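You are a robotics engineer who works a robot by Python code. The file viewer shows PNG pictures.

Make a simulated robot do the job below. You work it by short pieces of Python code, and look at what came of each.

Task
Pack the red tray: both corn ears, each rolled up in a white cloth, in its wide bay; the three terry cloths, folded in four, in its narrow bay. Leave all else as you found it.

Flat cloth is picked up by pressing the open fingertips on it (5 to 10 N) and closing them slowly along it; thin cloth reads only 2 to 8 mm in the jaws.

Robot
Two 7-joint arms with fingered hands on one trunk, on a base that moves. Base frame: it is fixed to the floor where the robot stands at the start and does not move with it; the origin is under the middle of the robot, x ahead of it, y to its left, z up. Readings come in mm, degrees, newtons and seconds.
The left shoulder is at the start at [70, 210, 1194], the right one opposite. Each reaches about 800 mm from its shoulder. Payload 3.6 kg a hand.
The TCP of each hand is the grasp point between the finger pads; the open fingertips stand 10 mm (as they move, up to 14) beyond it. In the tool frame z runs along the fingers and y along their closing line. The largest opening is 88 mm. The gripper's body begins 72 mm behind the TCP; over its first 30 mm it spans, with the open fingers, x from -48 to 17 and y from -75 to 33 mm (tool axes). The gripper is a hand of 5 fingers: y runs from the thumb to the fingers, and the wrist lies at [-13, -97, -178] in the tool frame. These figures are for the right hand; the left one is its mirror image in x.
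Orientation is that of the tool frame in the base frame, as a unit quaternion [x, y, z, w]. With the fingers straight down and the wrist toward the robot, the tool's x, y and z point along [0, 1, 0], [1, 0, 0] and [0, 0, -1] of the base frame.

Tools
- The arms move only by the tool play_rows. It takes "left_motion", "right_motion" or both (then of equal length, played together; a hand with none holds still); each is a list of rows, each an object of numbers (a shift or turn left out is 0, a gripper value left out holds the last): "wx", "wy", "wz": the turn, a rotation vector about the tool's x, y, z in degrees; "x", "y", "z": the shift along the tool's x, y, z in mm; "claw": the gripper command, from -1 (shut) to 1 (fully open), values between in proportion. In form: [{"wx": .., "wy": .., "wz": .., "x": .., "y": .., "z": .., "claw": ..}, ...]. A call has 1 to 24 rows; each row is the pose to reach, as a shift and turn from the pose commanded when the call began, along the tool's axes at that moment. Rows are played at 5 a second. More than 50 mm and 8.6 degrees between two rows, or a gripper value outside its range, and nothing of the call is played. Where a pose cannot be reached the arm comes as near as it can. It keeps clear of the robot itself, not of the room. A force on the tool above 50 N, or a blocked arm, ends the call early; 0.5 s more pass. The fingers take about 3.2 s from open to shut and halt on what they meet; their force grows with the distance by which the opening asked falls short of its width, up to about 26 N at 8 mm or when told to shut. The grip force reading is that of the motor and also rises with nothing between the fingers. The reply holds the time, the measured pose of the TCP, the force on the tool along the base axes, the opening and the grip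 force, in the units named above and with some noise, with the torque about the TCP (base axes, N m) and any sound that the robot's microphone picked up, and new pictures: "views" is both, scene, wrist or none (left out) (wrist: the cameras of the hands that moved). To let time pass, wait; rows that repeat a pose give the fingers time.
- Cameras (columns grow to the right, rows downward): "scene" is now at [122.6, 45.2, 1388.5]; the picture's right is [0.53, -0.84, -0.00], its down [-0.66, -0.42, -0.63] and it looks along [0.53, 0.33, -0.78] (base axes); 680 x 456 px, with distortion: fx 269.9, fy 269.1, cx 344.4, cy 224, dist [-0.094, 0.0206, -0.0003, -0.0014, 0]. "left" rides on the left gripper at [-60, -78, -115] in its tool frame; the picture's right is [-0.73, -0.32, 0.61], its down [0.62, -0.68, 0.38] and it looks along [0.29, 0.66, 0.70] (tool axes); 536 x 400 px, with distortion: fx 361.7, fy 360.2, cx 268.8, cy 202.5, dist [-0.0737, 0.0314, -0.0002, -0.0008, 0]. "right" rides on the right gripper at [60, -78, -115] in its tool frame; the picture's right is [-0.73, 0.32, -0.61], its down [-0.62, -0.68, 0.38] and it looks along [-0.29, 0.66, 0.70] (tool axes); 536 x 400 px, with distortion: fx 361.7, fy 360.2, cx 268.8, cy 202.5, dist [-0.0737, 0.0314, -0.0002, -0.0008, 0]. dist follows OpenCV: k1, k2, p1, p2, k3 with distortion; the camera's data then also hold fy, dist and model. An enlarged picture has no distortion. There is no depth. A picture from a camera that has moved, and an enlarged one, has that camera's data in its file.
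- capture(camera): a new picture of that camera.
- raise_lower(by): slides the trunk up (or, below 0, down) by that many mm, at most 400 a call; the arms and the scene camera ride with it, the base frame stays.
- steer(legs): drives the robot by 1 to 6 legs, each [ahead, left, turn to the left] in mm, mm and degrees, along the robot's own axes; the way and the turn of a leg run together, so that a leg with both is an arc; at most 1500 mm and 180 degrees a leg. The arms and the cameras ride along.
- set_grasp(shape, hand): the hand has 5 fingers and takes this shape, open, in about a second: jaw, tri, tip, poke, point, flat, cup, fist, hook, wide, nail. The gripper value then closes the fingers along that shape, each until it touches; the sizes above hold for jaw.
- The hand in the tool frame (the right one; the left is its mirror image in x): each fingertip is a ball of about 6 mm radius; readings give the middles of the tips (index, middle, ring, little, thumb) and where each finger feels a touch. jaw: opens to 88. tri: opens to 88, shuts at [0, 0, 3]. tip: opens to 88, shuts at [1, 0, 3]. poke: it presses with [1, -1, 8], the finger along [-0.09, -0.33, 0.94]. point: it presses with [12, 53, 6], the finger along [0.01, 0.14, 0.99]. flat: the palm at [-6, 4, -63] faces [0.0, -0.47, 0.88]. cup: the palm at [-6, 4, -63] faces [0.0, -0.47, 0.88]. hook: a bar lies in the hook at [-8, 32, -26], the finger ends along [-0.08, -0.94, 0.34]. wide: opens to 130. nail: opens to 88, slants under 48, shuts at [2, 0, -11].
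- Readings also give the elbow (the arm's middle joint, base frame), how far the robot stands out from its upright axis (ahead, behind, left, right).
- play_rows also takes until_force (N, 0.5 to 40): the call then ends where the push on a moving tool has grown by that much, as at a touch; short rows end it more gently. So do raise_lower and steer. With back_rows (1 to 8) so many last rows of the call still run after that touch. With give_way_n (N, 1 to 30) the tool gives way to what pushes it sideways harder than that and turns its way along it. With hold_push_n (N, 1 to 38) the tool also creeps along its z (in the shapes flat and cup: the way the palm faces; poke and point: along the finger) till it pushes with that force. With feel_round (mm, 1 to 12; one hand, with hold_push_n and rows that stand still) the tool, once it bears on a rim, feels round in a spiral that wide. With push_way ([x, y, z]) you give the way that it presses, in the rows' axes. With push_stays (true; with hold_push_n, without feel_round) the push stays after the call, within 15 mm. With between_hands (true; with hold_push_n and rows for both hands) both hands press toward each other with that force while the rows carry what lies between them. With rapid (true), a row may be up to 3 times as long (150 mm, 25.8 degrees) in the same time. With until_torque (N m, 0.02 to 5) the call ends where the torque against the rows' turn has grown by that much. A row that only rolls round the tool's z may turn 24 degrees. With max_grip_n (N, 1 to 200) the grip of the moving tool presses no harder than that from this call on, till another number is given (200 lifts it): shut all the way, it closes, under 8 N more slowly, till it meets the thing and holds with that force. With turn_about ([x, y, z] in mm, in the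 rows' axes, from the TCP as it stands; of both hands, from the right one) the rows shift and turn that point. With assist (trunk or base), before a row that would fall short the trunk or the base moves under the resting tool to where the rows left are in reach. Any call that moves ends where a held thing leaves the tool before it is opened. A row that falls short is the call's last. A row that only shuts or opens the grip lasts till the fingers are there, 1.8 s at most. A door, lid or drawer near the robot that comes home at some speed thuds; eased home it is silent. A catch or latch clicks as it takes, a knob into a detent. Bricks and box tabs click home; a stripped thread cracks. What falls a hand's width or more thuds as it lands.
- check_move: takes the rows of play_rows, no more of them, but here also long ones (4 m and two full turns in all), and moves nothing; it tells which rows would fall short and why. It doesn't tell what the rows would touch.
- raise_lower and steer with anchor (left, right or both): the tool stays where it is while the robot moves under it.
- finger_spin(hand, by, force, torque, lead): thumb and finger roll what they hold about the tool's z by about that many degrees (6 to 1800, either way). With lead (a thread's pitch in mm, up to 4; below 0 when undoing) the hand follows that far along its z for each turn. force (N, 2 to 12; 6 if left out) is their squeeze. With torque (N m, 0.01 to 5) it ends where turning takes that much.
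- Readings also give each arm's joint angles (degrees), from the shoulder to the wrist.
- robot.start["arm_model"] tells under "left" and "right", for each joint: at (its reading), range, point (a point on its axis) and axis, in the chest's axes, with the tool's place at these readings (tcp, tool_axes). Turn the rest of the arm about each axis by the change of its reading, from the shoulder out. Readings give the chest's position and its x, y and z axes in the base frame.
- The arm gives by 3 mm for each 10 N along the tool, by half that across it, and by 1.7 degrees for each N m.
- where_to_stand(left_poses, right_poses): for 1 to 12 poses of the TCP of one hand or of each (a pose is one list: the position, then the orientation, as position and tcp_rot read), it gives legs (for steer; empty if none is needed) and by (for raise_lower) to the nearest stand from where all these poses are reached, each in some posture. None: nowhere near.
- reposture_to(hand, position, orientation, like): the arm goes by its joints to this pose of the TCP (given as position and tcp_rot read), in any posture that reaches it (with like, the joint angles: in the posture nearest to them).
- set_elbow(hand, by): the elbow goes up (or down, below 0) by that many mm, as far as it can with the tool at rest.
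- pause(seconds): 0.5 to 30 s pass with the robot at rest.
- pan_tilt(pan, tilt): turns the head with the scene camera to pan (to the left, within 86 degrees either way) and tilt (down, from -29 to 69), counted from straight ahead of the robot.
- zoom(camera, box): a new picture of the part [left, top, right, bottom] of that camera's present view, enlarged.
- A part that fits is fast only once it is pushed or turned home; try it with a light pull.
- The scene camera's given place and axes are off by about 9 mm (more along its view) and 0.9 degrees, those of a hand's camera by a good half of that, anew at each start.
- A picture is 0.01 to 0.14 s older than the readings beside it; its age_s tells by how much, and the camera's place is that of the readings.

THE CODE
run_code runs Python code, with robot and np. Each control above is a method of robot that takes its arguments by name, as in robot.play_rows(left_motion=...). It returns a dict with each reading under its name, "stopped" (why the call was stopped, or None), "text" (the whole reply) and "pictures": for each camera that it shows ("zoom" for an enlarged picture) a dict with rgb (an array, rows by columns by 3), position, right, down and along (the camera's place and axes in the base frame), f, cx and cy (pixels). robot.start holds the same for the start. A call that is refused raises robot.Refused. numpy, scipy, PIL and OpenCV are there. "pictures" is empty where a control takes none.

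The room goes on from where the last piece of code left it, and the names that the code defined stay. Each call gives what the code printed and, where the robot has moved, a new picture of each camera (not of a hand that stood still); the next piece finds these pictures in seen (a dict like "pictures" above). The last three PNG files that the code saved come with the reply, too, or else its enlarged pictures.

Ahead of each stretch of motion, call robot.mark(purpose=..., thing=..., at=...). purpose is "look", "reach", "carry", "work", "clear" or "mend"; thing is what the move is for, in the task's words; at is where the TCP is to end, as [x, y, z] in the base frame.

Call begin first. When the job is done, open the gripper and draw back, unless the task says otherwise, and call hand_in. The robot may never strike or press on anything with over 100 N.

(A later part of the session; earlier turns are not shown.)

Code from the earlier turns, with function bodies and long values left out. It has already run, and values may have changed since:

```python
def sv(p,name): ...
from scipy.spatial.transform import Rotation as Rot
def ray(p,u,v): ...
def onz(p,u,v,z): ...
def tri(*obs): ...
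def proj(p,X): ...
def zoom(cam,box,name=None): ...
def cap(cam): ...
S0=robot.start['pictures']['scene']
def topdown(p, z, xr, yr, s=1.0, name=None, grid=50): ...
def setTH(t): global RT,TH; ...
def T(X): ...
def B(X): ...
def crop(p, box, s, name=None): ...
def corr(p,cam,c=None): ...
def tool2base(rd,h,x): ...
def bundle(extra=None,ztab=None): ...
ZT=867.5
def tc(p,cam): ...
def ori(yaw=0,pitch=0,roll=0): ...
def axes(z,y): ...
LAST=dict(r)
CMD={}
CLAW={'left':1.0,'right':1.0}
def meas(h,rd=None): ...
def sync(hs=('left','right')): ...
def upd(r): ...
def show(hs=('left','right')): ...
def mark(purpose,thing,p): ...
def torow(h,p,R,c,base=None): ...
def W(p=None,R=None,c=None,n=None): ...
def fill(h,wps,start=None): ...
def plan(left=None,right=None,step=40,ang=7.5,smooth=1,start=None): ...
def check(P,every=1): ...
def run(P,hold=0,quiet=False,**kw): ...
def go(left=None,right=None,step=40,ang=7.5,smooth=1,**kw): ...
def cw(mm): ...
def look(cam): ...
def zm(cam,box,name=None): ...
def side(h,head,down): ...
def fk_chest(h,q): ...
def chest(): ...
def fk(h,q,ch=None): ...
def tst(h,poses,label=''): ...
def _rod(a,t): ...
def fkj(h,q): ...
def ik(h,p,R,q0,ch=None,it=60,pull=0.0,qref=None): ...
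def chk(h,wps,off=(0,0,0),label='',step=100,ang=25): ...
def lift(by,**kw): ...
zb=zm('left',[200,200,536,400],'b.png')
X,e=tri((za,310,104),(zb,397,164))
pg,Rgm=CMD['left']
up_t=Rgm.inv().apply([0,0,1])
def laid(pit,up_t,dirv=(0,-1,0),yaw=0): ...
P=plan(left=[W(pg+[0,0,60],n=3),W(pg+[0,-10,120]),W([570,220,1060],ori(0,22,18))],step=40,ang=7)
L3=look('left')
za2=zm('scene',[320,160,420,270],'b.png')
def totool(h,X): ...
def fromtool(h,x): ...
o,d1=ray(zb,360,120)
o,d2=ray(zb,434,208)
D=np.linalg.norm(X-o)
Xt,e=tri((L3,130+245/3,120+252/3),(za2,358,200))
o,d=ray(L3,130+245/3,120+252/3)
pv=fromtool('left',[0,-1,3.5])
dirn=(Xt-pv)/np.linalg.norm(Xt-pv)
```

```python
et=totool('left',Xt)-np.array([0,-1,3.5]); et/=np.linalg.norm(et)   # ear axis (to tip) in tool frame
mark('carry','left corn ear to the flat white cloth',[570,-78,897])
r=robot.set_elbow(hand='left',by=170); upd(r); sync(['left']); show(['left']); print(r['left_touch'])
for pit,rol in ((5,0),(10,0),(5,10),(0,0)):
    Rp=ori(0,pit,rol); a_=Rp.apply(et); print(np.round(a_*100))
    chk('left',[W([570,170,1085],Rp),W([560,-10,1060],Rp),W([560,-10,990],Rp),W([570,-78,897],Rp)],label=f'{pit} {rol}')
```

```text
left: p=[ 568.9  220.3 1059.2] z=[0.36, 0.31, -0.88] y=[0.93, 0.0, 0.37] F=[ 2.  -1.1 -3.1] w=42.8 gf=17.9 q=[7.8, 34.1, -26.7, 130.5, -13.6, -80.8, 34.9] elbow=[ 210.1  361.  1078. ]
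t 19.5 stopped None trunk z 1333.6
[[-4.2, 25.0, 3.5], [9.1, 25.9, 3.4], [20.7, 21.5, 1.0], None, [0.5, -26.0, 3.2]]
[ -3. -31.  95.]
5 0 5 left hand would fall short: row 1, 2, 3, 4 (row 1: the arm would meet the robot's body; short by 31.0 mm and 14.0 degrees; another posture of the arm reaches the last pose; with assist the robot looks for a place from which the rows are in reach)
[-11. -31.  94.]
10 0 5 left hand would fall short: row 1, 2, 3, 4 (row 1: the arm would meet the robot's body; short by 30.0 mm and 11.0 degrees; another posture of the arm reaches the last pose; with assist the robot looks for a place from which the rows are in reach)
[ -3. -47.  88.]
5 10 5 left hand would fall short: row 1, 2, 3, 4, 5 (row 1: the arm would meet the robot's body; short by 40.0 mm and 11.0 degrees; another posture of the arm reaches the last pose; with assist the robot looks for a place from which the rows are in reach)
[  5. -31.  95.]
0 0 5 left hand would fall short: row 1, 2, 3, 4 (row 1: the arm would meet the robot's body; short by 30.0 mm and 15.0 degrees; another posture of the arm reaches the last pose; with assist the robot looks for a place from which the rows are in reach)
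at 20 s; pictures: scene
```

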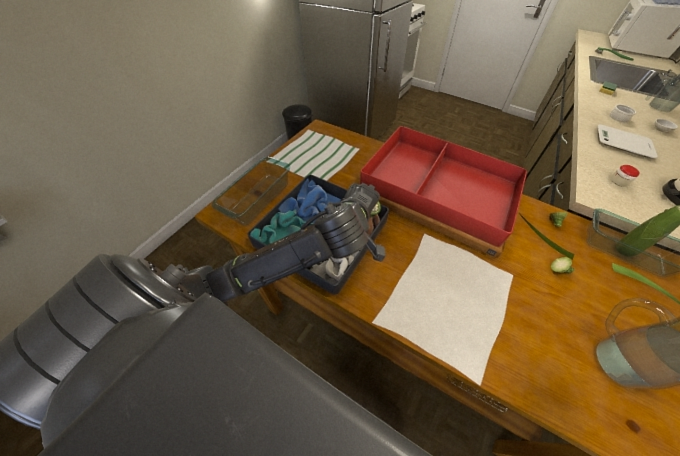

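```python
def layplan(pit,rol,rol2,U=570,VB=52):
    Rp=ori(0,pit,rol); e0=Rp.apply(et); zt=ori(0,pit,0).apply([0,0,-1.]); th0=np.degrees(np.arctan2(e0@zt,-e0[1]))
    out=[]
    for th in np.linspace(th0,0,7):
        e=np.cos(np.radians(th))*np.array([0,-1,0])+np.sin(np.radians(th))*zt
        up=np.array([0,0,1.])-e*e[2]; up/=np.linalg.norm(up)
        R_=ori(0,pit,rol2+(rol-rol2)*th/th0)
        out.append(W(np.array([U,VB,ZT+2])+up*26+e*133-R_.apply([0,-1,3.5]),R_))
    return th0,out
for pit,rol,rol2 in ((22,18,10),(22,12,0),(22,8,-10),(26,15,0)):
    th0,arc=layplan(pit,rol,rol2); print(th0,arc[0]['p'],arc[-1]['p'])
    chk('left',[W([565,190,1075],ori(0,22,18)),W(arc[0]['p']+[0,40,55],arc[0]['R'])]+arc,label=f'{pit} {rol} {rol2}',step=40,ang=8)
```

```text
53.71703868800902 [538.4 -10.5 989.6] [569.6 -81.6 899.1]
22 18 10 10 every row is in reach
59.71703868800902 [537.9   1.7 995.1] [569.6 -81.  899.1]
22 12 0 10 every row is in reach
63.717038688009026 [538.    9.8 998.1] [569.6 -80.4 899.1]
22 8 -10 10 every row is in reach
56.71703868800901 [531.5  -5.6 990.1] [569.4 -81.  899.1]
26 15 0 10 every row is in reach
at 20 s; pictures: scene
```

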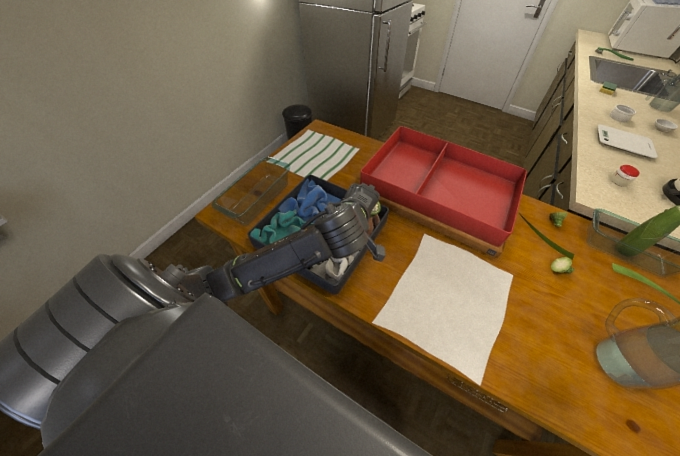

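```python
th0,arc=layplan(22,18,6)
r=go(left=[W([565,190,1075],ori(0,22,18)),W(arc[0]['p']+[0,50,70]),W(arc[0]['p']+[0,0,18])],step=35)
print(r['left_touch'])
def head(pan,tilt):
    r=robot.pan_tilt(pan=pan,tilt=tilt); upd(r); return tc(r['pictures']['scene'],'scene')
S3=head(-5,55)
za=zm('scene',[220,110,460,300],'a.png')
```

```text
left_touch: [[-3.6, 25.0, 3.2], [8.3, 26.5, 3.6], [21.6, 22.2, 0.9], -, [-1.0, -26.6, 2.7]] / left joints allow a turn about the tool's z of: [50.0, 0.0]
left: p=[ 537.8  -10.7 1007. ] z=[0.35, 0.31, -0.88] y=[0.93, -0.01, 0.37] F=[ 1.9 -0.9 -2.9] w=42.8 gf=18.6 q=[4.3, -5.7, -46.4, 108.5, -52.8, -80.7, 35.0] elbow=[ 191.6  148.2 1033. ]
t 22.2 stopped None trunk z 1333.4
[[-3.6, 25.0, 3.2], [8.3, 26.5, 3.6], [21.6, 22.2, 0.9], None, [-1.0, -26.6, 2.7]]
at 24 s; pictures: scene, left, a.png
```

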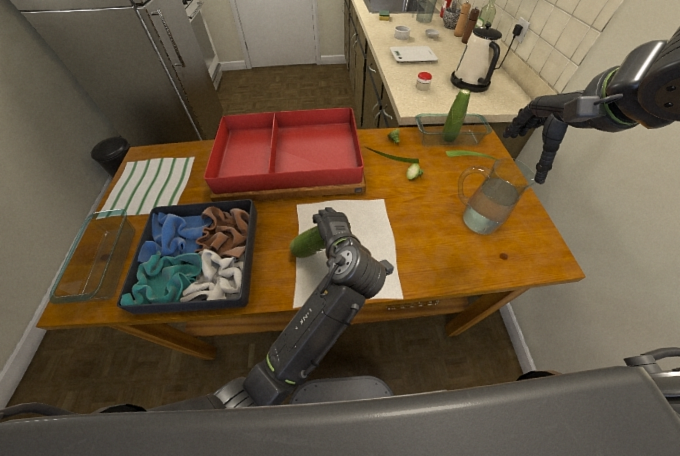

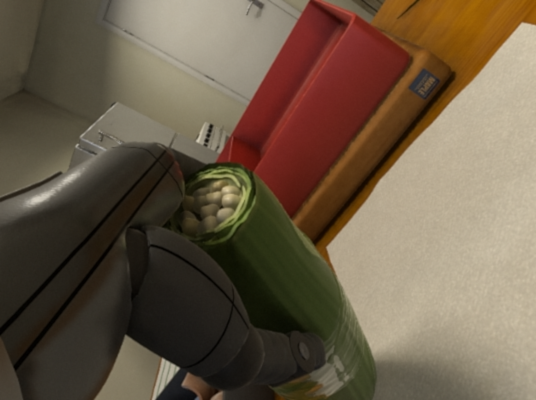

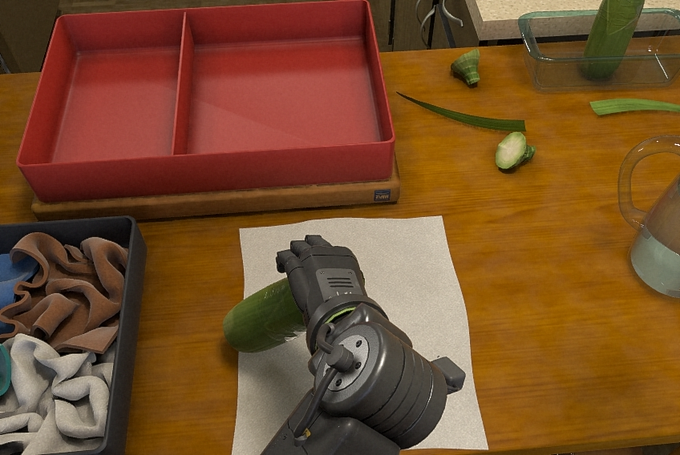

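```python
print('corners',onz(za,239,228,ZT+1),onz(za,442,216,ZT+1),onz(za,487,449,ZT+1))
bt=fromtool('left',np.array([0,-1,3.5])-et*133); print(bt,proj(za,bt))
print(onz(za,237,333,bt[2]),onz(za,237,333,bt[2]+15))
```

```text
corners [741.4  90.9 868.5] [ 742.6 -183.5  868.5] [ 419.7 -181.2  868.5]
[572.3  69.5 902.1] [[249.3 323.9]]
[561.3  83.3 902.1] [552.8  80.8 917.1]
at 24 s; pictures: none, as the robot has not moved
```

```python
th0,arc=layplan(22,18,4,U=573,VB=50)
arc[-1]['p'][2]-=3
r=go(left=arc,step=14,until_force=10)
print(r['left_touch'])
za=zm('scene',[260,170,440,320],'a.png')
```

```text
left_touch: [[-4.3, 25.3, 1.9], [9.3, 24.5, 2.3], [22.1, 26.2, -0.3], [35.7, 24.6, -10.1], [-0.3, -26.8, 2.0]] / left joints allow a turn about the tool's z of: [180.0, -10.0]
left: p=[571.3 -82.8 898.6] z=[0.37, 0.07, -0.93] y=[0.93, 0.0, 0.37] F=[-0.1 -1.1  5.2] w=43.0 gf=18.2 q=[19.3, -1.1, -61.4, 81.0, -39.5, -68.9, 70.5] elbow=[ 262.7  168.9 1049. ]
t 29.8 stopped None trunk z 1333.5
[[-4.3, 25.3, 1.9], [9.3, 24.5, 2.3], [22.1, 26.2, -0.3], [35.7, 24.6, -10.1], [-0.3, -26.8, 2.0]]
at 30 s; pictures: scene, left, a.png
```

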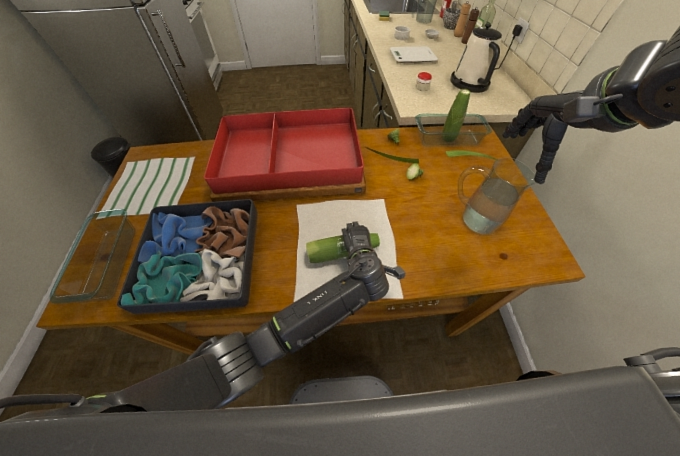

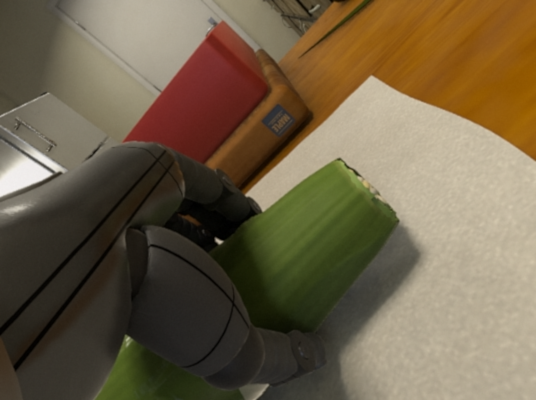

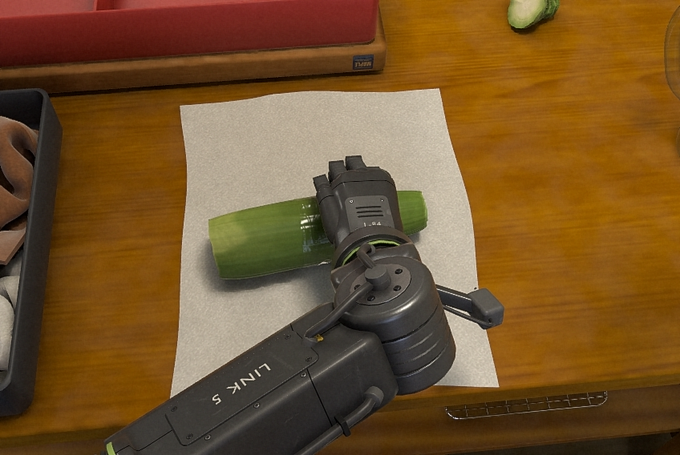

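```python
print(onz(za,213,249,895),onz(za,425,209,897))
topdown(za,896,(400,780),(-220,140),2,'a.png');
```

```text
[551.6  52.6 895. ] [ 578.1 -140.8  897. ]
at 30 s; pictures: a.png
```

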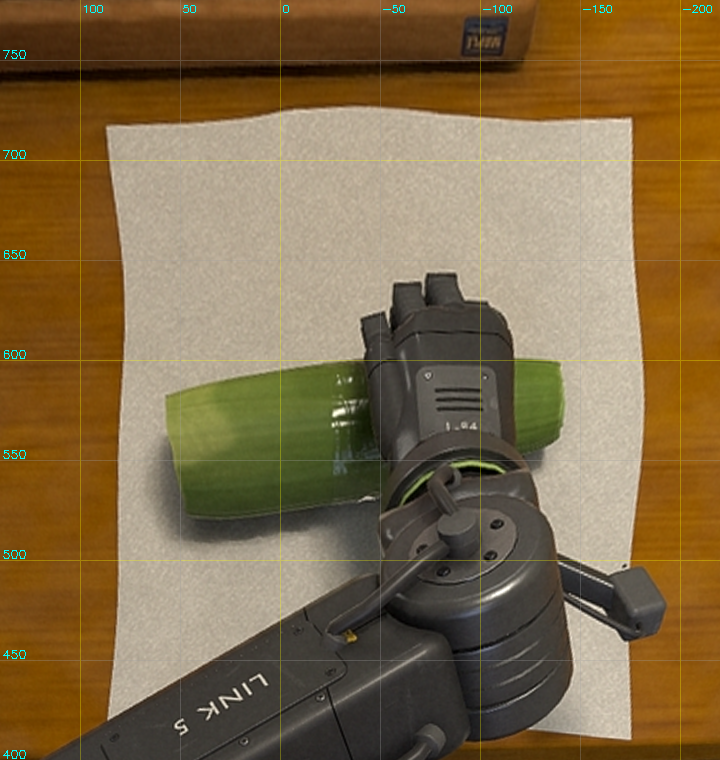

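```python
def chk2(left,right,label='',step=70,ang=15):
    P=plan(left=left,right=right,step=step,ang=ang,smooth=0)
    N=len(P['left']); idx=np.unique(np.linspace(0,N-1,min(24,N)).round().astype(int))
    t=robot.check_move(**{h+'_motion':[torow(h,L[i][0],L[i][1],None) for i in idx] for h,L in P.items()})['text'].split('\n')
    print(label,len(idx),[x[:250] for x in t if 'fingertips' not in x])
pl=CMD['left'][0]
for yw in (50,70,90):
    l=[W(pl+[-15,0,70]),W([470,45,960],ori(-yw)),W([440,45,878]),W([360,45,900]),W([450,45,960]),W([560,45,885])]
    rr_=[W([480,-300,1150],ori(yw/3)),W([470,-150,980],ori(yw)),W([440,-135,878]),W([360,-135,900]),W([450,-135,960]),W([560,-135,885])]
    chk2(l,rr_,str(yw))
```

```text
50 12 ['every row is in reach']
70 13 ['every row is in reach']
90 15 ['every row is in reach']
at 30 s; pictures: scene
```

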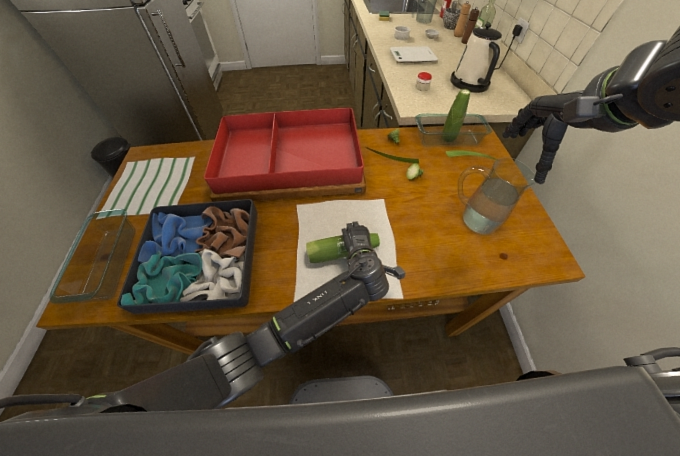

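```python
mark('clear','left corn ear',pl+[-15,0,70])
r=go(left=[W(pl+[0,0,1.5],c=cw(70),n=1)],hold=2,max_grip_n=200,quiet=True)
mark('reach','near edge of the white cloth',[443,45,900])
r=go(left=[W(pl+[-15,0,65],n=3),W([480,45,965],ori(-55,5),cw(55)),W([443,45,905],ori(-80),cw(46))],
     right=[W([490,-305,1190],ori(12)),W([465,-200,1020],ori(55),cw(55)),W([443,-135,905],ori(80),cw(46))],step=40)
za=zm('scene',[260,170,440,320],'a.png')
```

```text
left_mean force: [0.89, -1.07, 1.27] / right_mean force: [0.2, -0.21, -1.03] / left joints allow a turn about the tool's z of: [180.0, -10.0]
left resync 19.2 7.0
right resync 73.3 13.5
right hand out of reach, approached as far as the arm can: row 14 (row 14: joint 1, 2 at its end (1 is at the shoulder); short by 35.0 mm and 6.0 degrees) / left joints allow a turn about the tool's z of: [200.0, -90.0] / right joints allow a turn about the tool's z of: [10.0, 0.0]
left: p=[452.8  46.  921.5] z=[0.01, -0.02, -1.0] y=[0.29, -0.96, 0.03] F=[-0.1 -0.1  0. ] w=49.0 gf=0.0 q=[33.1, 44.8, -69.3, 114.3, 53.8, -47.3, -12.5] elbow=[ 286.5  396.9 1142. ]
right: p=[ 454.1 -170.9  968. ] z=[0.0, -0.0, -1.0] y=[0.4, 0.92, -0.0] F=[ 0.2 -0.4 -0.2] w=48.5 gf=0.1 q=[-66.3, 146.9, 12.1, 123.1, -53.2, -16.1, 139.3] elbow=[ 398.  -383.3 1413. ]
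t 36.1 stopped None trunk z 1334.3
at 36 s; pictures: scene, right, left, a.png
```

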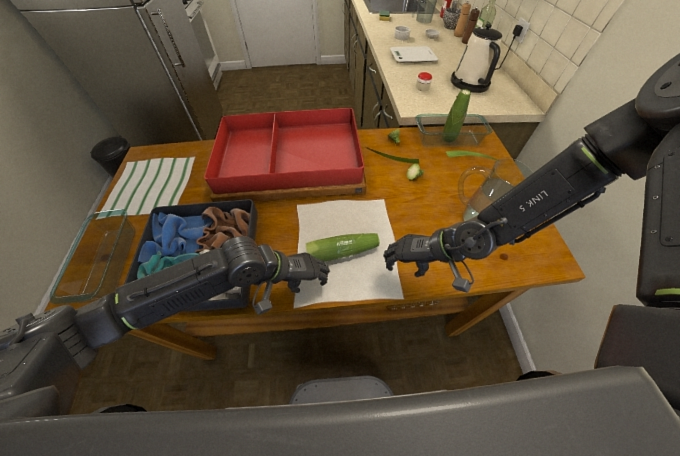

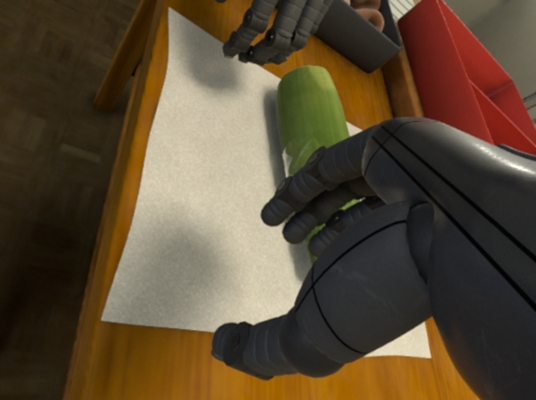

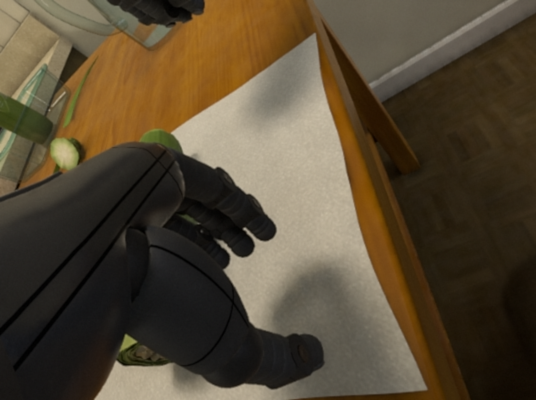

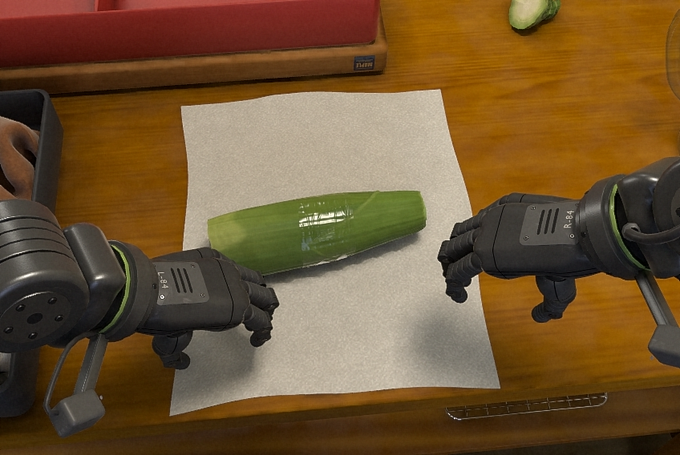

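```python
qr=np.array(LAST['right_joint angles'])
for tgt,Rt_ in (([443,-160,960],ori(80)),([440,-220,1000],ori(70))):
  for q0 in ([33,45,-69,114,54,-47,-12],[33,45,-69,114,-126,47,168],[50,60,-75,114,-110,30,160]):
    q,e,pts=ik('right',tgt,Rt_,q0); print(tgt,q,round(e,1),'elbow',pts[3])
    path=np.array([fk('right',qr+(q-qr)*f)[0] for f in np.linspace(0,1,7)]); print(path.round().tolist())
```

```text
[443, -160, 960] [ 37.8  62.  -68.6 119.7  76.7 -46.3 -33.2] 0.0 elbow [ 260.9 -479.3 1207.9]
[[453.0, -171.0, 968.0], [526.0, -310.0, 1018.0], [524.0, -423.0, 1043.0], [487.0, -465.0, 1016.0], [460.0, -416.0, 966.0], [454.0, -299.0, 939.0], [443.0, -160.0, 960.0]]
[443, -160, 960] [  37.8   62.   -68.6  119.7 -103.4   46.3  146.8] 0.0 elbow [ 260.9 -479.3 1207.9]
[[453.0, -171.0, 968.0], [474.0, -288.0, 1004.0], [455.0, -357.0, 1016.0], [430.0, -365.0, 999.0], [420.0, -320.0, 971.0], [428.0, -243.0, 956.0], [443.0, -160.0, 960.0]]
[443, -160, 960] [  50.3   63.5  -83.5  119.7 -101.5   40.3  148.7] 0.0 elbow [ 277.2 -482.6 1232.5]
[[453.0, -171.0, 968.0], [477.0, -300.0, 1008.0], [456.0, -373.0, 1021.0], [429.0, -376.0, 1001.0], [421.0, -322.0, 971.0], [430.0, -237.0, 956.0], [443.0, -160.0, 960.0]]
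[440, -220, 1000] [ 35.3  75.9 -62.8 125.7  82.4 -42.2 -29.8] 0.0 elbow [ 218.5 -512.2 1260.2]
[[453.0, -171.0, 968.0], [521.0, -296.0, 1019.0], [526.0, -400.0, 1053.0], [494.0, -450.0, 1045.0], [463.0, -426.0, 1011.0], [450.0, -338.0, 987.0], [440.0, -220.0, 1000.0]]
[440, -220, 1000] [ 35.3  75.9 -62.8 125.7 -97.7  42.2 150.2] 0.0 elbow [ 218.5 -512.2 1260.1]
[[453.0, -171.0, 968.0], [473.0, -275.0, 1007.0], [460.0, -340.0, 1029.0], [438.0, -360.0, 1028.0], [426.0, -337.0, 1012.0], [428.0, -284.0, 1000.0], [440.0, -220.0, 1000.0]]
[440, -220, 1000] [ 49.6  77.  -78.7 125.7 -96.5  38.5 150.9] 0.0 elbow [ 227.1 -513.6 1275.8]
[[453.0, -171.0, 968.0], [477.0, -289.0, 1013.0], [461.0, -361.0, 1037.0], [435.0, -378.0, 1032.0], [424.0, -346.0, 1013.0], [428.0, -284.0, 999.0], [440.0, -220.0, 1000.0]]
at 36 s; pictures: none, as the robot has not moved
```

```python
Z3=tc(crop(seen['scene'],[0,0,680,456],1),'scene')
print('jug base',onz(S3,482,221,ZT),'top',tri((S3,513,172),(tc(S0,'scene'),652,186)),'handle',tri((S3,462,185),(tc(S0,'scene'),573,205)))
best=[]
rng=np.random.default_rng(1)
for k in range(60):
    tgt=np.array([rng.uniform(360,450),rng.uniform(-260,-140),rng.uniform(950,1030)]); yw=rng.uniform(40,85)
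    q,e,pts=ik('right',tgt,ori(yw),[rng.uniform(0,60),rng.uniform(30,70),rng.uniform(-80,-30),114,54,-47,-12])
    if e>1: continue
    fs=[fk('right',qr+(q-qr)*f) for f in np.linspace(0,1,11)]
    dj=min(np.linalg.norm(f[0][:2]-[650,-470]) for f in fs); zmin=min(f[0][2] for f in fs)
    dev=max(np.linalg.norm(f[0]-(fs[0][0]+tgt)/2) for f in fs)
    best.append((round(dj),round(zmin),round(dev),tgt.round().tolist(),round(yw),q.round().tolist()))
for b_ in sorted(best,reverse=True)[:8]: print(b_)
```

```text
jug base [ 637.6 -472.   867.5] top (array([ 659.5, -478.6, 1055.1]), [4.7, 4.7]) handle (array([ 794.1, -465.9,  858.4]), [2.7, 2.7])
(240, 968, 135, [370.0, -236.0, 973.0], 54, [-19.0, 84.0, -25.0, 137.0, 48.0, -30.0, 4.0])
(218, 966, 187, [367.0, -201.0, 967.0], 46, [10.0, 79.0, -58.0, 141.0, 24.0, -38.0, 31.0])
(218, 966, 185, [373.0, -174.0, 972.0], 46, [-2.0, 69.0, -42.0, 142.0, 29.0, -49.0, 23.0])
(216, 949, 175, [376.0, -212.0, 950.0], 52, [-8.0, 75.0, -36.0, 135.0, 40.0, -36.0, 8.0])
(205, 958, 209, [371.0, -172.0, 965.0], 58, [9.0, 71.0, -53.0, 139.0, 40.0, -42.0, 9.0])
(203, 968, 188, [382.0, -201.0, 992.0], 62, [2.0, 77.0, -38.0, 139.0, 57.0, -41.0, -6.0])
(203, 957, 189, [393.0, -203.0, 960.0], 50, [-3.0, 72.0, -38.0, 135.0, 41.0, -41.0, 9.0])
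(202, 968, 174, [403.0, -214.0, 999.0], 51, [-2.0, 77.0, -32.0, 138.0, 52.0, -42.0, 6.0])
at 36 s; pictures: none, as the robot has not moved
```

```python
def repost(h,p,R,like):
    r=robot.reposture_to(hand=h,position=[float(x) for x in B(p)],orientation=[float(x) for x in (Rot.from_matrix(RT)*R).as_quat()],like=[float(x) for x in like]); upd(r); sync([h]); show([h]); return r
tgt=np.array([375,-195,980.]); q,e,pts=ik('right',tgt,ori(54),[0,70,-40,138,45,-42,10]); print(q,e)
mark('mend','right arm posture, for the near edge of the white cloth',tgt)
r=repost('right',tgt,ori(54),q)
sync(); CLAW['left']=cw(49);CLAW['right']=cw(49)
Zs=tc(za,'scene') if False else za
print([onz(za,u,v,ZT+1) for u,v in ((170,415),(215,404),(260,397),(330,391),(400,387),(450,387),(499,388))])
print('table edge',[onz(za,u,v,ZT) for u,v in ((170,418),(330,404),(499,392))])
```

```text
[ -1.7  75.3 -39.3 140.4  42.7 -41.1   9. ] 0.00941419207765697
right: p=[ 374.8 -194.6  980.1] z=[-0.0, 0.0, -1.0] y=[0.59, 0.81, -0.0] F=[-0.6 -0.3 -0.8] w=48.4 gf=0.0 q=[-1.9, 75.3, -38.9, 140.6, 42.8, -41.4, 9.0] elbow=[ 168.1 -512.6 1237. ]
t 38.7 stopped None trunk z 1333.3
[array([416.3,  90.9, 868.5]), array([422.8,  54.3, 868.5]), array([425.9,  17.2, 868.5]), array([426.8, -41. , 868.5]), array([426. , -99.5, 868.5]), array([ 423. , -141.1,  868.5]), array([ 419.2, -181.7,  868.5])]
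table edge [array([414.2,  91. , 867.5]), array([416.3, -40.1, 867.5]), array([ 416.2, -181.3,  867.5])]
at 39 s; pictures: scene, right
```

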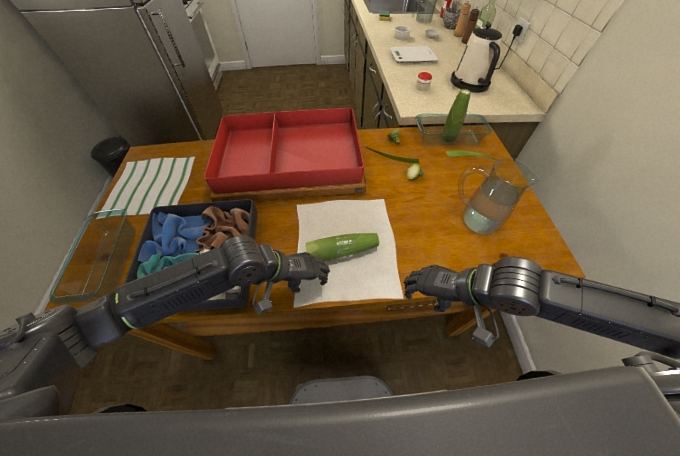

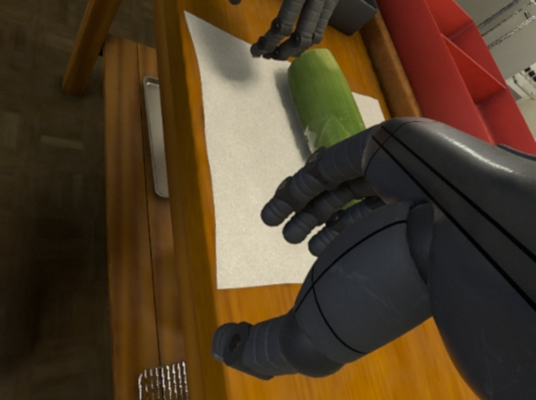

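```python
mark('reach','near edge of the white cloth',[440,45,878])
P=plan(left=[W([441,45,905],ori(-80)),W([440,45,882],n=2)],right=[W([438,-137,910],ori(80)),W([440,-135,882],n=2)],step=25)
check(P); r=run(P)
r=go(left=[W(n=5)],right=[W(n=5)],hold_push_n=6)
print(r.get('left_touch'),r.get('right_touch'))
```

```text
rows 7 | every row is in reach
left fingertips at the last pose, as now bent (base frame): [[420.0, 132.0, 878.0], [433.0, 138.0, 879.0], [446.0, 144.0, 882.0], [457.0, 148.0, 892.0], [399.0, 190.0, 879.0]]
right fingertips at the last pose, as now bent (base frame): [[453.0, 17.0, 879.0], [467.0, 18.0, 879.0], [481.0, 20.0, 882.0], [493.0, 22.0, 892.0], [464.0, -44.0, 879.0]]
left joints allow a turn about the tool's z of: [190.0, -110.0] / right joints allow a turn about the tool's z of: [120.0, -200.0]
left: p=[440.1  45.7 881.8] z=[0.0, 0.0, -1.0] y=[0.17, -0.99, -0.0] F=[-0.1 -0.2  0. ] w=49.0 gf=0.0 q=[33.0, 42.6, -73.3, 108.1, 58.0, -44.8, -23.6] elbow=[ 288.9  386.9 1133. ]
right: p=[ 440.6 -135.4  882.2] z=[0.0, -0.0, -1.0] y=[0.17, 0.98, -0.0] F=[ 0.1  0.2 -0.3] w=48.4 gf=0.1 q=[18.9, 48.9, -54.7, 109.1, 66.5, -49.4, -40.6] elbow=[ 235.1 -435.8 1131. ]
t 40.6 stopped None trunk z 1333.4
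left resync 2.0 0.3
right resync 2.0 0.4
left_mean force: [0.0, 0.48, 4.19] / right_mean force: [0.33, -0.11, 4.6] / left joints allow a turn about the tool's z of: [190.0, -110.0] / right joints allow a turn about the tool's z of: [120.0, -200.0]
left: p=[439.8  45.  880. ] z=[0.0, -0.0, -1.0] y=[0.17, -0.99, 0.0] F=[0.4 0.8 5.9] w=48.7 gf=0.2 q=[32.9, 42.4, -73.4, 107.5, 58.2, -44.4, -24.0] elbow=[ 288.6  385.9 1132. ]
right: p=[ 440.5 -135.2  880.1] z=[0.01, -0.0, -1.0] y=[0.18, 0.98, -0.0] F=[-0.2 -0.7  8. ] w=48.2 gf=0.0 q=[18.9, 48.7, -54.8, 108.5, 66.5, -49.2, -40.9] elbow=[ 235.1 -435.7 1130. ]
t 41.8 stopped None trunk z 1333.4
None None
at 42 s; pictures: scene, right, left
```

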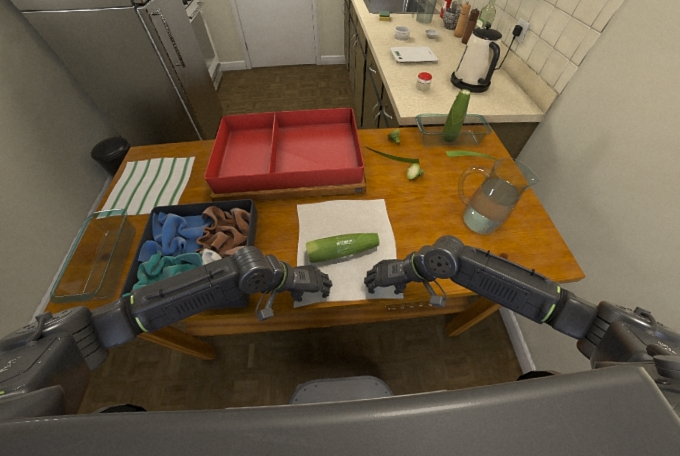

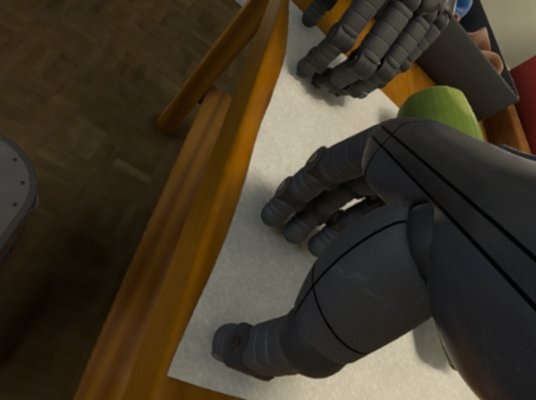

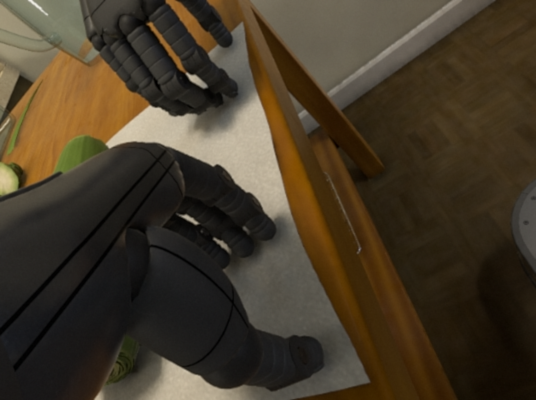

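```python
mark('work','pinch up the near edge of the white cloth',[440,45,905])
r=go(left=[W(c=-1,n=6)],right=[W(c=-1,n=6)],hold=1,hold_push_n=6)
print(r.get('left_touch'),r.get('right_touch'))
r=go(left=[W([438,45,910])],right=[W([438,-135,910])],step=12)
print(r.get('left_touch'),r.get('right_touch'))
za=zm('scene',[260,190,440,320],'a.png')
```

```text
left resync 1.4 0.3
right resync 0.3 0.1
left_mean force: [0.64, -1.7, 3.07] / right_mean force: [0.1, 1.62, 2.44] / left joints allow a turn about the tool's z of: [190.0, -110.0] / right joints allow a turn about the tool's z of: [120.0, -200.0] / stopped in row 2 (right hand): the held thing left the tool; the commanded pose is now the measured one
STOPPED stopped in row 2 (right hand): the held thing left the tool; the commanded pose is now the measured one
left: p=[439.7  44.6 878.7] z=[0.0, 0.0, -1.0] y=[0.17, -0.99, -0.0] F=[-0.2 -0.6 -0.3] w=15.1 gf=14.7 q=[32.8, 42.2, -73.4, 107.4, 57.9, -44.6, -23.8] elbow=[ 288.6  385.9 1131. ]
right: p=[ 440.6 -135.4  880.4] z=[0.01, 0.0, -1.0] y=[0.18, 0.98, 0.0] F=[ 0.1 -0.3  5.1] w=29.9 gf=0.0 q=[18.8, 48.7, -54.7, 108.7, 66.5, -49.1, -40.9] elbow=[ 235.1 -435.7 1131. ]
t 43.1 stopped stopped in row 2 (right hand): the held thing left the tool; the commanded pose is now the measured one trunk z 1333.4
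None None
left resync 2.6 0.1
right resync 4.5 0.1
left joints allow a turn about the tool's z of: [200.0, -100.0] / right joints allow a turn about the tool's z of: [110.0, -210.0] / stopped in row 3 (left hand): the held thing left the tool; the commanded pose is now the measured one
STOPPED stopped in row 3 (left hand): the held thing left the tool; the commanded pose is now the measured one
left: p=[438.2  45.4 907.4] z=[0.0, 0.0, -1.0] y=[0.17, -0.99, -0.0] F=[-0.1 -0.4 -0.3] w=27.6 gf=0.0 q=[34.2, 44.1, -72.1, 112.7, 57.8, -47.9, -20.6] elbow=[ 290.8  393.6 1140. ]
right: p=[ 438.3 -135.3  905.5] z=[0.01, -0.0, -1.0] y=[0.18, 0.98, -0.0] F=[-0.1 -0.1 -0.5] w=32.4 gf=0.1 q=[19.6, 50.8, -53.7, 113.5, 66.2, -51.5, -37.2] elbow=[ 236.1 -443.2 1139. ]
t 44.3 stopped stopped in row 3 (left hand): the held thing left the tool; the commanded pose is now the measured one trunk z 1333.3
None None
at 44 s; pictures: scene, right, left, a.png
```

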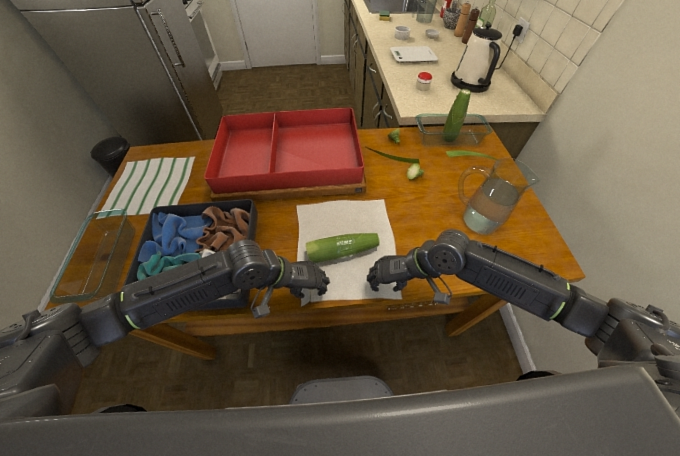

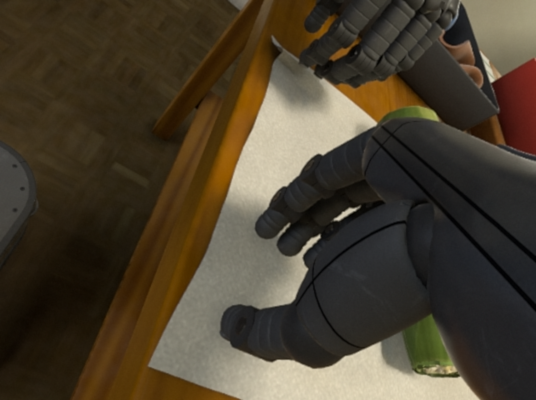

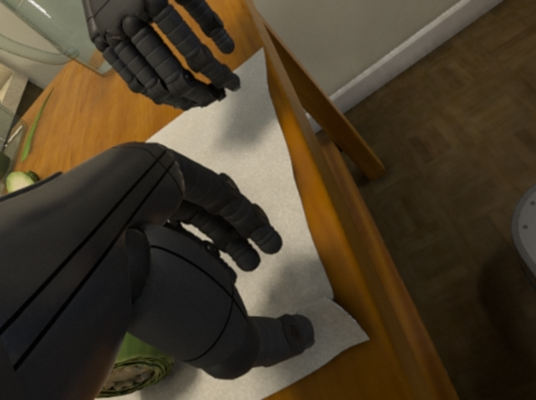

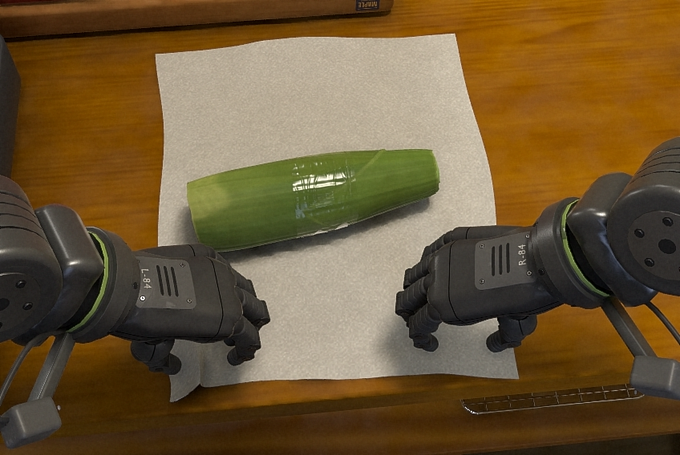

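```python
print([onz(za,u,v,ZT+2) for u,v in ((170,402),(168,370),(200,387),(260,383),(400,375),(519,378),(512,330))])
print(LAST['left_fingertips'],LAST['right_fingertips'])
CLAW['left']=cw(28);CLAW['right']=cw(32)
```

```text
[array([418.9,  72.4, 869.5]), array([442.3,  74.3, 869.5]), array([428.1,  51.2, 869.5]), array([428. ,   8.2, 869.5]), array([426.6, -92.8, 869.5]), array([ 418.2, -178. ,  869.5]), array([ 454.5, -179.9,  869.5])]
[[-4.6, 22.4, 2.5], [9.2, 21.7, 3.4], [23.0, 19.5, 0.3], [35.8, 19.4, -9.9], [-0.7, -22.0, 2.8]] [[5.5, 22.0, 4.5], [-9.3, 22.9, 3.0], [-22.5, 22.6, 0.1], [-36.0, 23.8, -10.2], [0.7, -22.4, 2.6]]
at 44 s; pictures: none, as the robot has not moved
```

```python
def shut(hs,push=8,inward=None,n=9,tries=3,**kw):
    for k in range(tries):
        args={}
        for h in hs:
            p,R=CMD[h]; d=np.zeros(3) if inward is None or k>0 else np.array(inward[h],float)
            args[h+'_motion']=[torow(h,p+d*min(1,(i+1)/5),R,-1) for i in range(n)]
        if push: kw['hold_push_n']=push
        r=robot.play_rows(**args,**kw); upd(r)
        for h in hs: CLAW[h]=-1
        if push or r['stopped']: sync(hs)
        print('shut:',r['stopped'],[(h,LAST[h+'_grip_width'],LAST[h+'_grip_force']) for h in hs])
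        if not r['stopped']: break
        n=5
    show(hs); return r
mark('mend','pinch the near edge of the white cloth again',[442,37,879])
r=go(left=[W([442,37,895],ori(-80,1.5),cw(48),n=3),W([442,37,881.5],n=2)],right=[W([442,-136,895],ori(80,1.5),cw(48),n=3),W([442,-136,881.5],n=2)],step=25,quiet=True)
r=go(left=[W(n=5)],right=[W(n=5)],hold_push_n=8)
r=shut(['left','right'],8,inward={'left':[0,-8,0],'right':[0,8,0]})
```

```text
left joints allow a turn about the tool's z of: [190.0, -110.0] / right joints allow a turn about the tool's z of: [120.0, -200.0]
left resync 1.1 0.6
right resync 1.1 0.5
left_mean force: [-0.17, -0.3, 6.95] / right_mean force: [0.31, 0.03, 6.97] / left joints allow a turn about the tool's z of: [190.0, -110.0] / right joints allow a turn about the tool's z of: [120.0, -200.0]
left: p=[442.   37.  880.4] z=[0.01, -0.02, -1.0] y=[0.17, -0.98, 0.02] F=[-0.8 -0.1  7.3] w=47.0 gf=0.1 q=[32.7, 41.3, -73.1, 106.8, 58.3, -44.0, -24.3] elbow=[ 290.4  381.2 1129. ]
right: p=[ 442.  -135.8  880.4] z=[0.0, 0.02, -1.0] y=[0.18, 0.98, 0.02] F=[0.5 0.1 6.9] w=47.6 gf=0.0 q=[18.7, 48.8, -54.4, 107.9, 68.4, -48.5, -42.6] elbow=[ 235.1 -435.7 1131. ]
t 47.4 stopped None trunk z 1333.3
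shut: None [('left', 0.0, 26.3), ('right', 0.0, 26.3)]
left: p=[442.4  29.1 880.7] z=[0.01, -0.02, -1.0] y=[0.17, -0.98, 0.02] F=[0.9 0.  6.9] w=0.0 gf=26.3 q=[32.7, 40.1, -73.1, 106.5, 57.3, -44.3, -23.4] elbow=[ 292.3  376.6 1125. ]
right: p=[ 441.1 -127.3  880. ] z=[0.0, 0.02, -1.0] y=[0.17, 0.98, 0.02] F=[-0.1  0.1  3. ] w=0.0 gf=26.3 q=[18.8, 47.8, -54.7, 108.0, 67.5, -48.5, -41.8] elbow=[ 236.2 -431.8 1127. ]
t 49.9 stopped None trunk z 1333.3
at 50 s; pictures: scene, right, left
```

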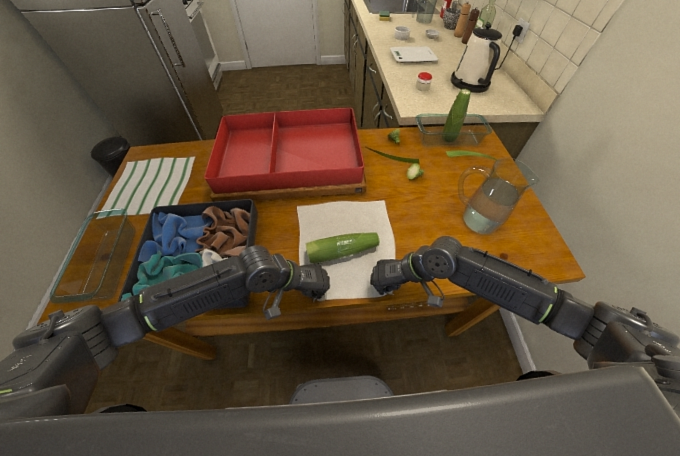

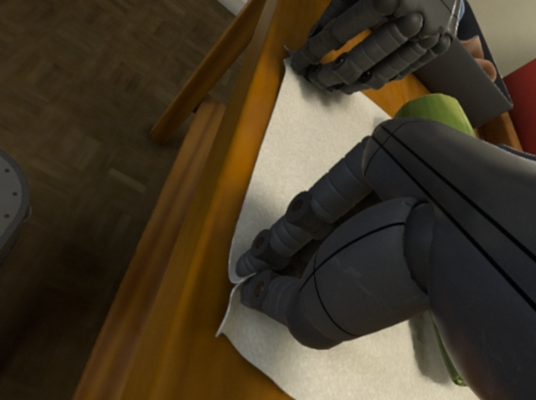

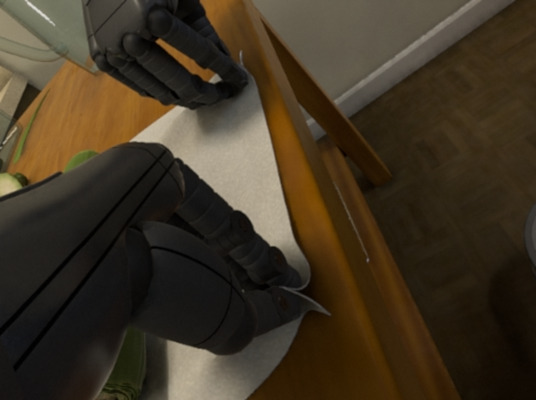

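```python
mark('work','draw the white cloth back and lift its edge',[366,28,905])
r=go(left=[W([436,28,897],n=2),W([420,28,903],n=2),W([380,28,905],n=3),W([368,28,906],n=2)],right=[W([436,-126,897],n=2),W([420,-126,903],n=2),W([380,-126,905],n=3),W([368,-126,906],n=2)],step=20)
za=zm('scene',[260,190,440,340],'a.png')
```

```text
left joints allow a turn about the tool's z of: [240.0, -100.0] / right joints allow a turn about the tool's z of: [120.0, -220.0]
left: p=[367.9  28.  903.2] z=[0.01, -0.02, -1.0] y=[0.17, -0.98, 0.03] F=[ 0.4 -0.9 -0.2] w=0.0 gf=26.0 q=[24.9, 45.5, -72.9, 122.6, 43.1, -47.8, -11.0] elbow=[ 255.   399.4 1124. ]
right: p=[ 369.  -126.4  904.2] z=[0.0, 0.02, -1.0] y=[0.18, 0.98, 0.02] F=[ 0.5  0.3 -1.4] w=0.0 gf=26.0 q=[10.0, 55.8, -54.4, 124.2, 56.8, -46.2, -29.9] elbow=[ 198.1 -460.7 1147. ]
t 52.5 stopped None trunk z 1333.3
at 53 s; pictures: scene, right, left, a.png
```

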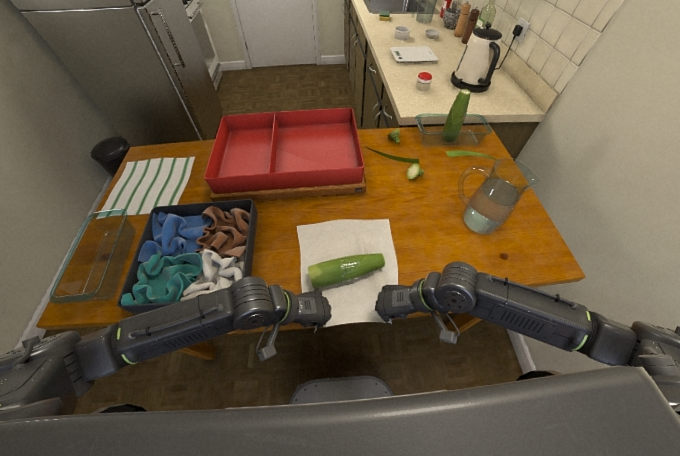

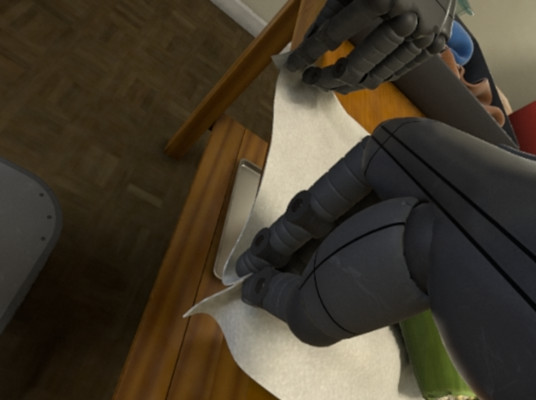

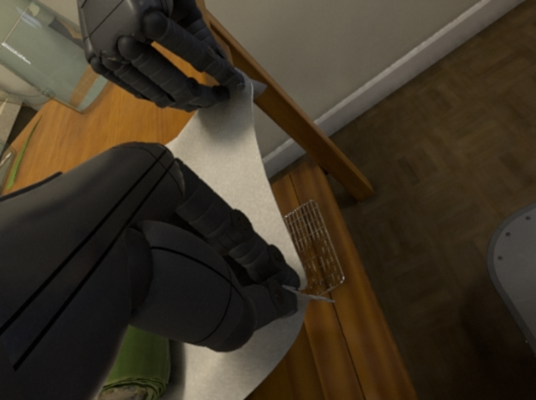

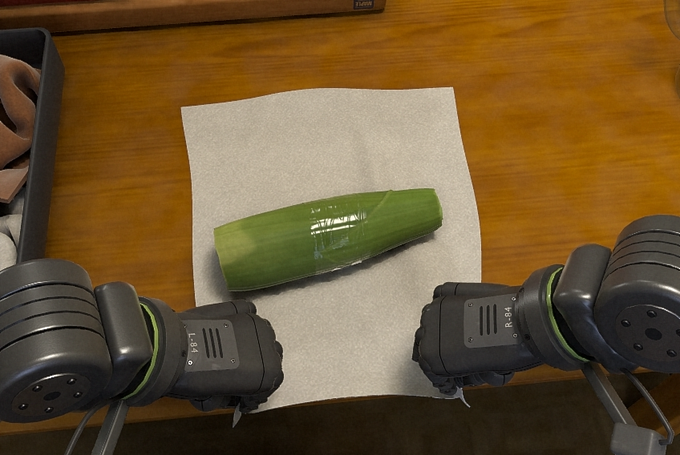

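```python
print(onz(za,220,258,896),onz(za,438,208,897),'far',onz(za,181,107,ZT),onz(za,453,87,ZT))
def lean(h,yaw,back,pitch=1.5):
    return Rot.from_euler('y',back,degrees=True)*ori(-yaw if h=='left' else yaw,pitch)
pts=[(400,938,0),(450,960,5),(490,953,12),(530,947,18),(556,940,22)]
mark('work','lay the edge of the white cloth over the ear',[556,28,940])
P=plan(left=[W([u,28,z],lean('left',80,bk)) for u,z,bk in pts],right=[W([u+8*i/4,-126,z],lean('right',80,bk)) for i,(u,z,bk) in enumerate(pts)],step=18)
check(P); r=run(P)
za=zm('scene',[260,190,440,340],'a.png')
```

```text
[483.5  47.7 896. ] [ 516.4 -142.7  897. ] far [660.2  89.3 867.5] [ 665.3 -185.1  867.5]
rows 12 | every row is in reach
left fingertips at the last pose, as now bent (base frame): [[522.0, 175.0, 937.0], [535.0, 181.0, 930.0], [546.0, 186.0, 927.0], [561.0, 192.0, 932.0], [525.0, 182.0, 935.0]]
right fingertips at the last pose, as now bent (base frame): [[573.0, 27.0, 938.0], [585.0, 28.0, 932.0], [599.0, 29.0, 929.0], [615.0, 32.0, 934.0], [579.0, 21.0, 937.0]]
left joints allow a turn about the tool's z of: [30.0, -150.0] / right joints allow a turn about the tool's z of: [160.0, -20.0]
left: p=[555.5  28.3 936.6] z=[-0.37, -0.03, -0.93] y=[0.17, -0.98, -0.04] F=[-0.8  0.7 -0.9] w=0.0 gf=26.4 q=[49.8, 23.7, -65.0, 70.0, 92.9, -70.0, -41.7] elbow=[ 378.6  298.7 1155.1]
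right: p=[ 565.  -127.1  938.3] z=[-0.37, 0.03, -0.93] y=[0.17, 0.98, -0.04] F=[ 0.  -0.3 -0.7] w=0.0 gf=26.0 q=[50.9, 32.0, -65.4, 69.0, 99.5, -72.3, -49.9] elbow=[ 369.  -360.7 1170. ]
t 55.7 stopped None trunk z 1333.3
at 56 s; pictures: scene, right, left, a.png
```

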